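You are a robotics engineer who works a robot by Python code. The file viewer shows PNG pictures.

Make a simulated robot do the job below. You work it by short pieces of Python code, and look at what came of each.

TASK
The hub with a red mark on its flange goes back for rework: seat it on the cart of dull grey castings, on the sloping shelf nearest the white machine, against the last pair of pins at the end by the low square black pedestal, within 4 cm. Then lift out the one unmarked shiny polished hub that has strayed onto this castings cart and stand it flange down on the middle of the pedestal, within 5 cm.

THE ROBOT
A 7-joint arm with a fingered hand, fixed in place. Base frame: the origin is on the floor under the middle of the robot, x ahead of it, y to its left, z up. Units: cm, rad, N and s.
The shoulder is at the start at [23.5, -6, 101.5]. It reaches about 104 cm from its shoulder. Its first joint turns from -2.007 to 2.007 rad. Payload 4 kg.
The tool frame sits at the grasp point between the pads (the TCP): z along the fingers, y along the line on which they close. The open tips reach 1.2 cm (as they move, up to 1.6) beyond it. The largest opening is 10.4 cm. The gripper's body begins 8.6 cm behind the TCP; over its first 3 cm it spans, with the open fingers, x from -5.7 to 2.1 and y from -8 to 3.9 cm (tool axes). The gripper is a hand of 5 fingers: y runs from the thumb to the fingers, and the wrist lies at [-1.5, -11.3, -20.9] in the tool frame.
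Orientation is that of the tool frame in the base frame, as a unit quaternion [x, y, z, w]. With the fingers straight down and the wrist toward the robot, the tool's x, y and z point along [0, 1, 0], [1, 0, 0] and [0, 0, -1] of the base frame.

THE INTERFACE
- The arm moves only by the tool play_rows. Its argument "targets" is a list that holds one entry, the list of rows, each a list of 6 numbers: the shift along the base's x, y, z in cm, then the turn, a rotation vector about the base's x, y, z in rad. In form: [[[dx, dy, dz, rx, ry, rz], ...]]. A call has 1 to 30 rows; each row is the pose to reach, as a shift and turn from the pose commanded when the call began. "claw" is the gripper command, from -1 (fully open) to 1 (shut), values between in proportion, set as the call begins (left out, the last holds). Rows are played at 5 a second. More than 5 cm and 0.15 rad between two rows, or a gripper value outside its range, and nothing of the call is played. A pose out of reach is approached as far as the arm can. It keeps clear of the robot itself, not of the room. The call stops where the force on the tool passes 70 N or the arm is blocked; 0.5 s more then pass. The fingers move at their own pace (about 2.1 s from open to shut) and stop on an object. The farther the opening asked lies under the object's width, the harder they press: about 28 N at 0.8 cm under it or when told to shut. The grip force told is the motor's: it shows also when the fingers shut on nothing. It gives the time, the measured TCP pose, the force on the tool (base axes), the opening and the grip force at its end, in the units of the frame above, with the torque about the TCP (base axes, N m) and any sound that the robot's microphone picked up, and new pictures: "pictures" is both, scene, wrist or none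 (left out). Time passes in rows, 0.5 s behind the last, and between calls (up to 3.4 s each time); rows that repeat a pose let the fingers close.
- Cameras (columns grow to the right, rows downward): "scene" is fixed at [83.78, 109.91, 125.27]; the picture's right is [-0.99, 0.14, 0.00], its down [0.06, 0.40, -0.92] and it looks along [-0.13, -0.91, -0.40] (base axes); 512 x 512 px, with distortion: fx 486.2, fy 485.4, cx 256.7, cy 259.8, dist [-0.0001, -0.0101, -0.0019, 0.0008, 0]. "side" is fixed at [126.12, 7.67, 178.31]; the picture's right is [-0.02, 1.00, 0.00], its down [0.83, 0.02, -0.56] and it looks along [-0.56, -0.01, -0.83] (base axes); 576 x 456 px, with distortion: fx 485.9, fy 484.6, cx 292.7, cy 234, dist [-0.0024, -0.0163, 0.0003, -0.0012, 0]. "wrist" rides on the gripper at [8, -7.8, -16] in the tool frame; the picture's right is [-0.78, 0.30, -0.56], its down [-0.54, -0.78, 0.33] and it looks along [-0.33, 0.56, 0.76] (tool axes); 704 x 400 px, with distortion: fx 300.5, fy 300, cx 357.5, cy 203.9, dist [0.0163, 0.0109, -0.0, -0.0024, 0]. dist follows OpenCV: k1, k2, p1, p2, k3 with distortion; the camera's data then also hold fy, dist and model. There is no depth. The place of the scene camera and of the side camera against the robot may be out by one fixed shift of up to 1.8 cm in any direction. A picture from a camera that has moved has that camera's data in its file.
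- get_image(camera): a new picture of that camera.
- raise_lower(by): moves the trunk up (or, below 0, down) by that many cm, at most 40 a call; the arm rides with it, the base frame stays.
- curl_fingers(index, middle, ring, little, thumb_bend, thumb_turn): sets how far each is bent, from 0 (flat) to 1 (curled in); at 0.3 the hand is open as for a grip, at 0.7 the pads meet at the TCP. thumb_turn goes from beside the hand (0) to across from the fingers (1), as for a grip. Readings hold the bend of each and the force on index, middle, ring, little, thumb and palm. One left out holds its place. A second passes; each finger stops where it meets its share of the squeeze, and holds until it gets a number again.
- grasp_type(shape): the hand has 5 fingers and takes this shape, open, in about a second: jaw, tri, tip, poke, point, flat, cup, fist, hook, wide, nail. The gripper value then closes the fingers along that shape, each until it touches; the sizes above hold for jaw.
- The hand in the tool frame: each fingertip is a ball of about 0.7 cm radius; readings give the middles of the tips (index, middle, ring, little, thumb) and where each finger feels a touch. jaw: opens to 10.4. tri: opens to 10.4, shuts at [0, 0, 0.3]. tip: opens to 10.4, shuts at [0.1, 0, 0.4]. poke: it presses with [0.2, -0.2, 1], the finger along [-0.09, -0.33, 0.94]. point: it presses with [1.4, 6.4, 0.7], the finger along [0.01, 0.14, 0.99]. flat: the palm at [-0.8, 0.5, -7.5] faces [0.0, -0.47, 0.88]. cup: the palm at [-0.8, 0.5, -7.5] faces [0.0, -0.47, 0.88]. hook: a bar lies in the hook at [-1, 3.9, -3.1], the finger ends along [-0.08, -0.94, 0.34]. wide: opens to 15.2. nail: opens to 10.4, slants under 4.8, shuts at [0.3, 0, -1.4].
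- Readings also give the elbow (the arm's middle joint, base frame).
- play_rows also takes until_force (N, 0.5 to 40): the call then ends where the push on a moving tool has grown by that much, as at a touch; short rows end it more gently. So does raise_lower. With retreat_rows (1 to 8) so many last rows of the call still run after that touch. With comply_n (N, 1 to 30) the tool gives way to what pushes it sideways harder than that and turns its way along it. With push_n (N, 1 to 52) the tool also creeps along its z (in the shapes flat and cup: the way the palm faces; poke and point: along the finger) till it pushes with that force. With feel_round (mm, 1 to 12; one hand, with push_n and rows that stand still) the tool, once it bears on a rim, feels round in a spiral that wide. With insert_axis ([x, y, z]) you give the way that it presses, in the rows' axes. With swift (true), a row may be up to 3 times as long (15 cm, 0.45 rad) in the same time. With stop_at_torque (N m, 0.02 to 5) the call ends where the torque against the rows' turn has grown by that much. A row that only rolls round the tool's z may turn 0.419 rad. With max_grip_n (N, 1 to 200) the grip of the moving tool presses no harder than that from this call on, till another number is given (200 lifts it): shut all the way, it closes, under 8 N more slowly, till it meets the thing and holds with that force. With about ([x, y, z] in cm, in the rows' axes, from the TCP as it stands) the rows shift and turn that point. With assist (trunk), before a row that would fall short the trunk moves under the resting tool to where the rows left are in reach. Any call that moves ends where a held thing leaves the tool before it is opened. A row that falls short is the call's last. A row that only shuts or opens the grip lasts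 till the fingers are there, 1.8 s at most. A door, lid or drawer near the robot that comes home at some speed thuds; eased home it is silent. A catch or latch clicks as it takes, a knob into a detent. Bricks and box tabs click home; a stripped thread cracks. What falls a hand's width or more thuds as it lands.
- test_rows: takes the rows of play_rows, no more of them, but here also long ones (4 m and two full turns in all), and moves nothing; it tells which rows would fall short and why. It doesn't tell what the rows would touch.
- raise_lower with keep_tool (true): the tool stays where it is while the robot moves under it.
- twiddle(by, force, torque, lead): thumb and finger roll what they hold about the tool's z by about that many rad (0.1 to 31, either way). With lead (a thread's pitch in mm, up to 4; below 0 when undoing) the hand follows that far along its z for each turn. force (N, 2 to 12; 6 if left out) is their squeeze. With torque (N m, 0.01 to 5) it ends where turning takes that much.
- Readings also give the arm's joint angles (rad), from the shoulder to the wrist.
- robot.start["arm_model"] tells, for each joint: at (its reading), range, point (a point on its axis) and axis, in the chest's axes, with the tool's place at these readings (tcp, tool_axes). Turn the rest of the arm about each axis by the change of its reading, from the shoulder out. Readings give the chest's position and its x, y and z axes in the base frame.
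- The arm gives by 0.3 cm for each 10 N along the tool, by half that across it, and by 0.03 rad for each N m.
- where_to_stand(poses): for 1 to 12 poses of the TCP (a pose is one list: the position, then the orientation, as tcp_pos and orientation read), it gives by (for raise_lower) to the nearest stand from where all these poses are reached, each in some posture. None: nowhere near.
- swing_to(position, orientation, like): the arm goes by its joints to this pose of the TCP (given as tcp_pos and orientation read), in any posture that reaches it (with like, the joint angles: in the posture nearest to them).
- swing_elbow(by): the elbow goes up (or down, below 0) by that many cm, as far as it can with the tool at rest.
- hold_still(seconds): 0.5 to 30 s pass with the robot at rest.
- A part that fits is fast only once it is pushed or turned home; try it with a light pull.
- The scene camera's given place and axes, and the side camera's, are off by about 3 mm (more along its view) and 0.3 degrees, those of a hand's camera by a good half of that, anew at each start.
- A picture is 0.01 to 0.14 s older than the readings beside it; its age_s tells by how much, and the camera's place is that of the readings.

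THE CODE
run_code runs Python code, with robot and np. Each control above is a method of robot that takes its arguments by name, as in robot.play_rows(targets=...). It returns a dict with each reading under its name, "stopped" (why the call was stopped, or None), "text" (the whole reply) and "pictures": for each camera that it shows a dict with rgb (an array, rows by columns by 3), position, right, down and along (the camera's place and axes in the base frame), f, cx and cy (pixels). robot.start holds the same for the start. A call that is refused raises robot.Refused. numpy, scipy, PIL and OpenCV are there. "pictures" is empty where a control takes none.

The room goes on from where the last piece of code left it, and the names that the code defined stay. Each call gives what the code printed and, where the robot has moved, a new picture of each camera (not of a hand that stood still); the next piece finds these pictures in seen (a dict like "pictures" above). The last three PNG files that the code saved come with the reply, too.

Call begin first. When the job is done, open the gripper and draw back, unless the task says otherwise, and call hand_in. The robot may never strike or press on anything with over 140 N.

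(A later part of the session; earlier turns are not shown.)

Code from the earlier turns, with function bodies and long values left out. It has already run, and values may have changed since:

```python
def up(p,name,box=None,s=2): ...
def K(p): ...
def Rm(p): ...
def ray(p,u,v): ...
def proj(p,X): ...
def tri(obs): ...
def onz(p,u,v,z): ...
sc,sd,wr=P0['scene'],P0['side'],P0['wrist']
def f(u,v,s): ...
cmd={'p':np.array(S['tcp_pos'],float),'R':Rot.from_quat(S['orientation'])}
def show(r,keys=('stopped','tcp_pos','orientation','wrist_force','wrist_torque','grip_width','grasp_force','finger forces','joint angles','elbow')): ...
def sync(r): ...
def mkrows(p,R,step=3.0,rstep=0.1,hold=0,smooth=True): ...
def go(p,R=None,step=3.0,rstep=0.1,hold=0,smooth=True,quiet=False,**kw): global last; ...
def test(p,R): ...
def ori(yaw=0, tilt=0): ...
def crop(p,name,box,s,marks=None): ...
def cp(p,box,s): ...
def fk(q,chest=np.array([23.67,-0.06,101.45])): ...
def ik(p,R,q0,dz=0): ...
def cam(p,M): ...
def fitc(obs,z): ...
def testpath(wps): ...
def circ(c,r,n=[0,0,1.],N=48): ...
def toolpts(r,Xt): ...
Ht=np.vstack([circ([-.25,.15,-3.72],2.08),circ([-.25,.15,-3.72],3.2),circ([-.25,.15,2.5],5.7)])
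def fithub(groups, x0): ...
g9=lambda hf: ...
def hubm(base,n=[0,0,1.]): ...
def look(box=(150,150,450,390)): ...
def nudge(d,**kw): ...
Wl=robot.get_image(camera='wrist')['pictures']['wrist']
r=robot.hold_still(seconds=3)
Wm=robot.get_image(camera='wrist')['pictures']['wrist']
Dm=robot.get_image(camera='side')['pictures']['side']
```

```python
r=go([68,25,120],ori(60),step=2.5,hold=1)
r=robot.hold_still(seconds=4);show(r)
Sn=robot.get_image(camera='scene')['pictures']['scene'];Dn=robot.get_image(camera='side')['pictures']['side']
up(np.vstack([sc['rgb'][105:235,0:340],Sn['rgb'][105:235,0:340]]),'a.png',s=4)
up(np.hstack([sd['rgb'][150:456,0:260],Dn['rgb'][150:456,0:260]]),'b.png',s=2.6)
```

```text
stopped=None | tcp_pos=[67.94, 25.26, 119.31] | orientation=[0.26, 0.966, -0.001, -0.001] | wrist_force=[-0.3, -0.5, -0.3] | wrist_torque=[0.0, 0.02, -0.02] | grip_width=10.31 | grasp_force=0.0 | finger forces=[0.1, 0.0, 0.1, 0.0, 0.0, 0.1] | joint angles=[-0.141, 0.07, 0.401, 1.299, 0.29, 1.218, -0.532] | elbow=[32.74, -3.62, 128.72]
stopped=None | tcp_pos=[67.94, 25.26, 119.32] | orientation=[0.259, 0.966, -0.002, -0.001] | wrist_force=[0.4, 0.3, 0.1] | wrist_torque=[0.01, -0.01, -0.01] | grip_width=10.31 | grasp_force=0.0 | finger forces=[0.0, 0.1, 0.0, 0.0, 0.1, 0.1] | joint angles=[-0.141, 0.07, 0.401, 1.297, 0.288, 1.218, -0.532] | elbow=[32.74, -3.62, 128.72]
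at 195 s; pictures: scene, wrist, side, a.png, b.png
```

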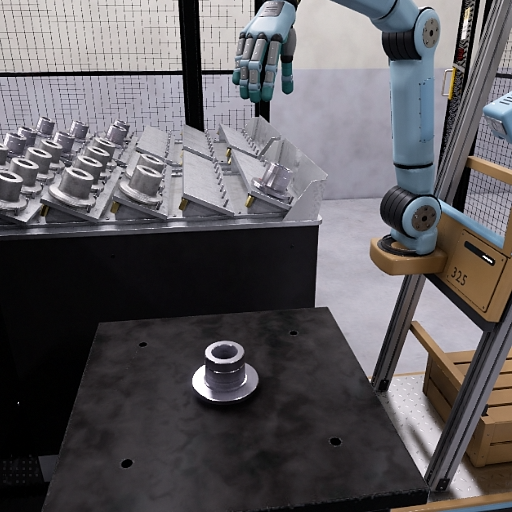

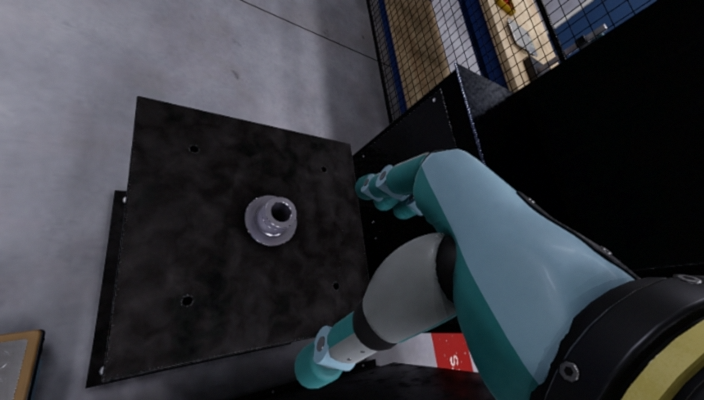

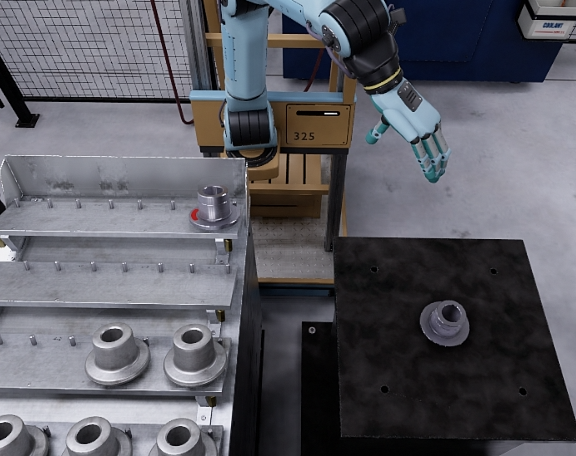

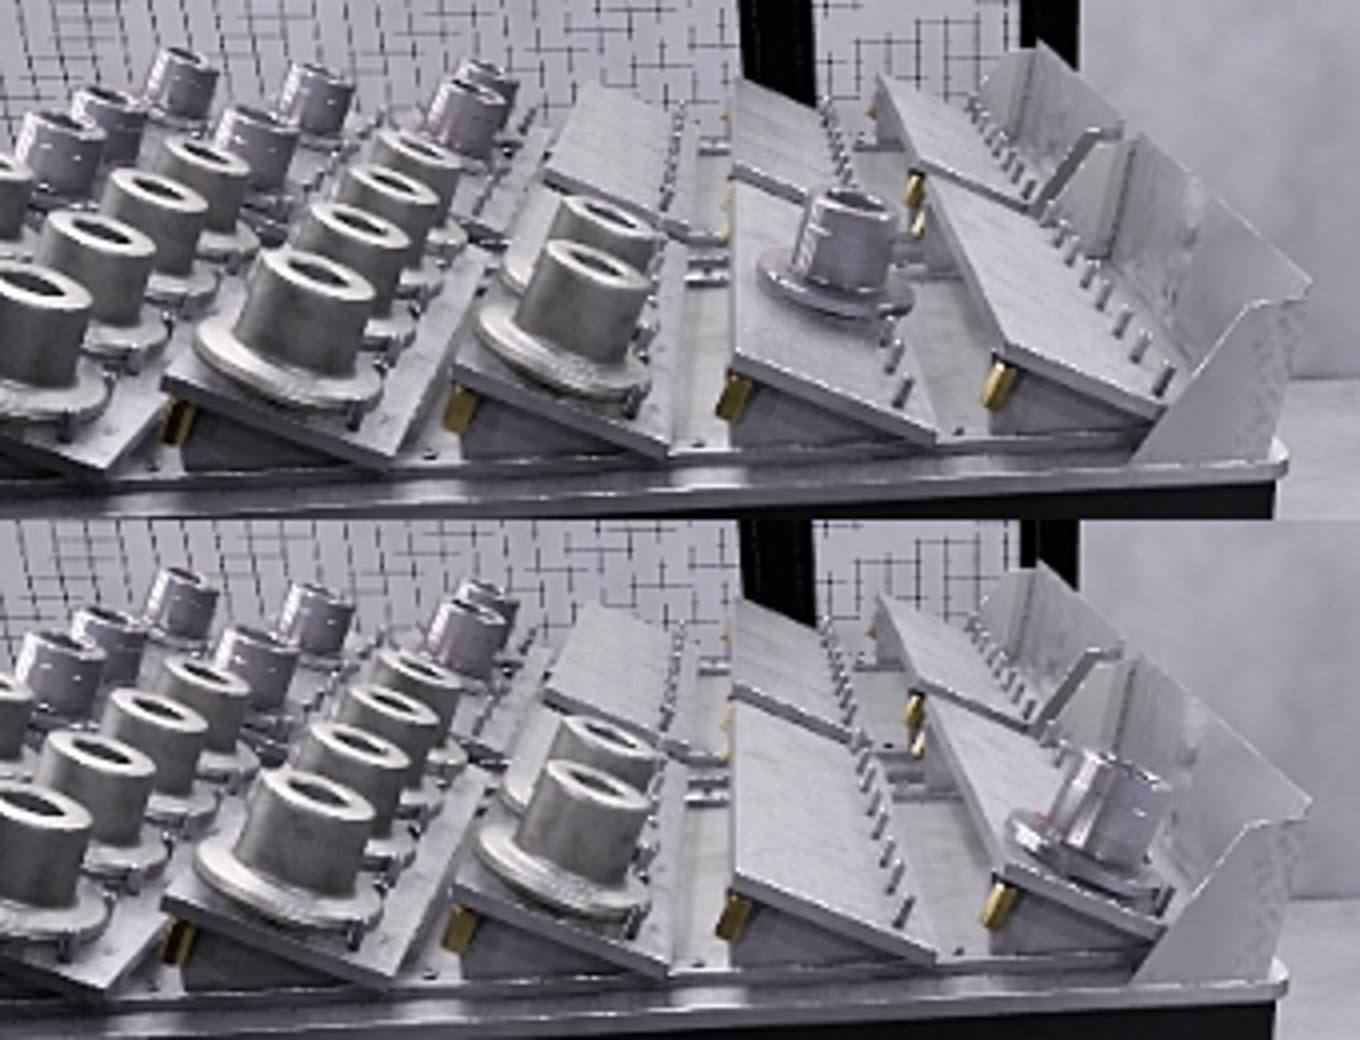

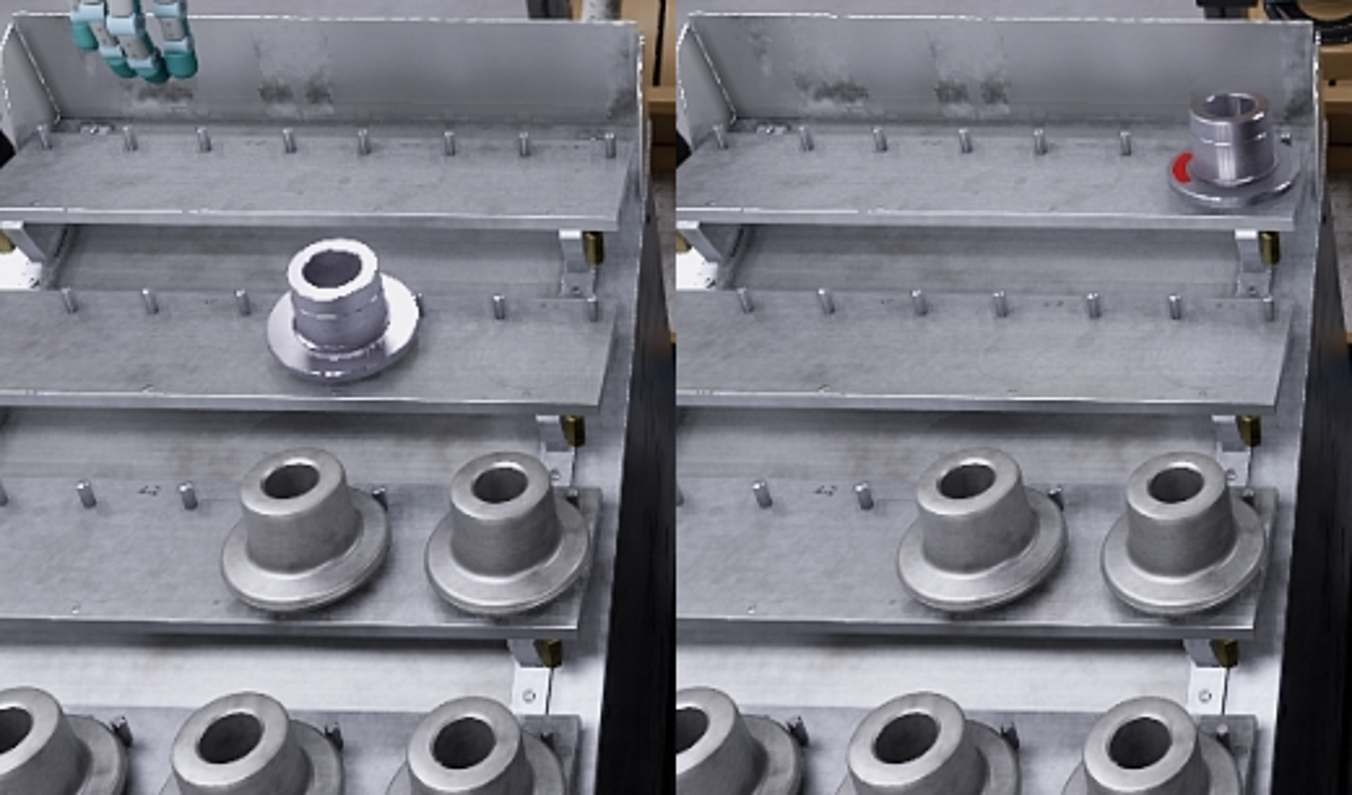

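Request:
hand_in()

```text
Handed in.
```

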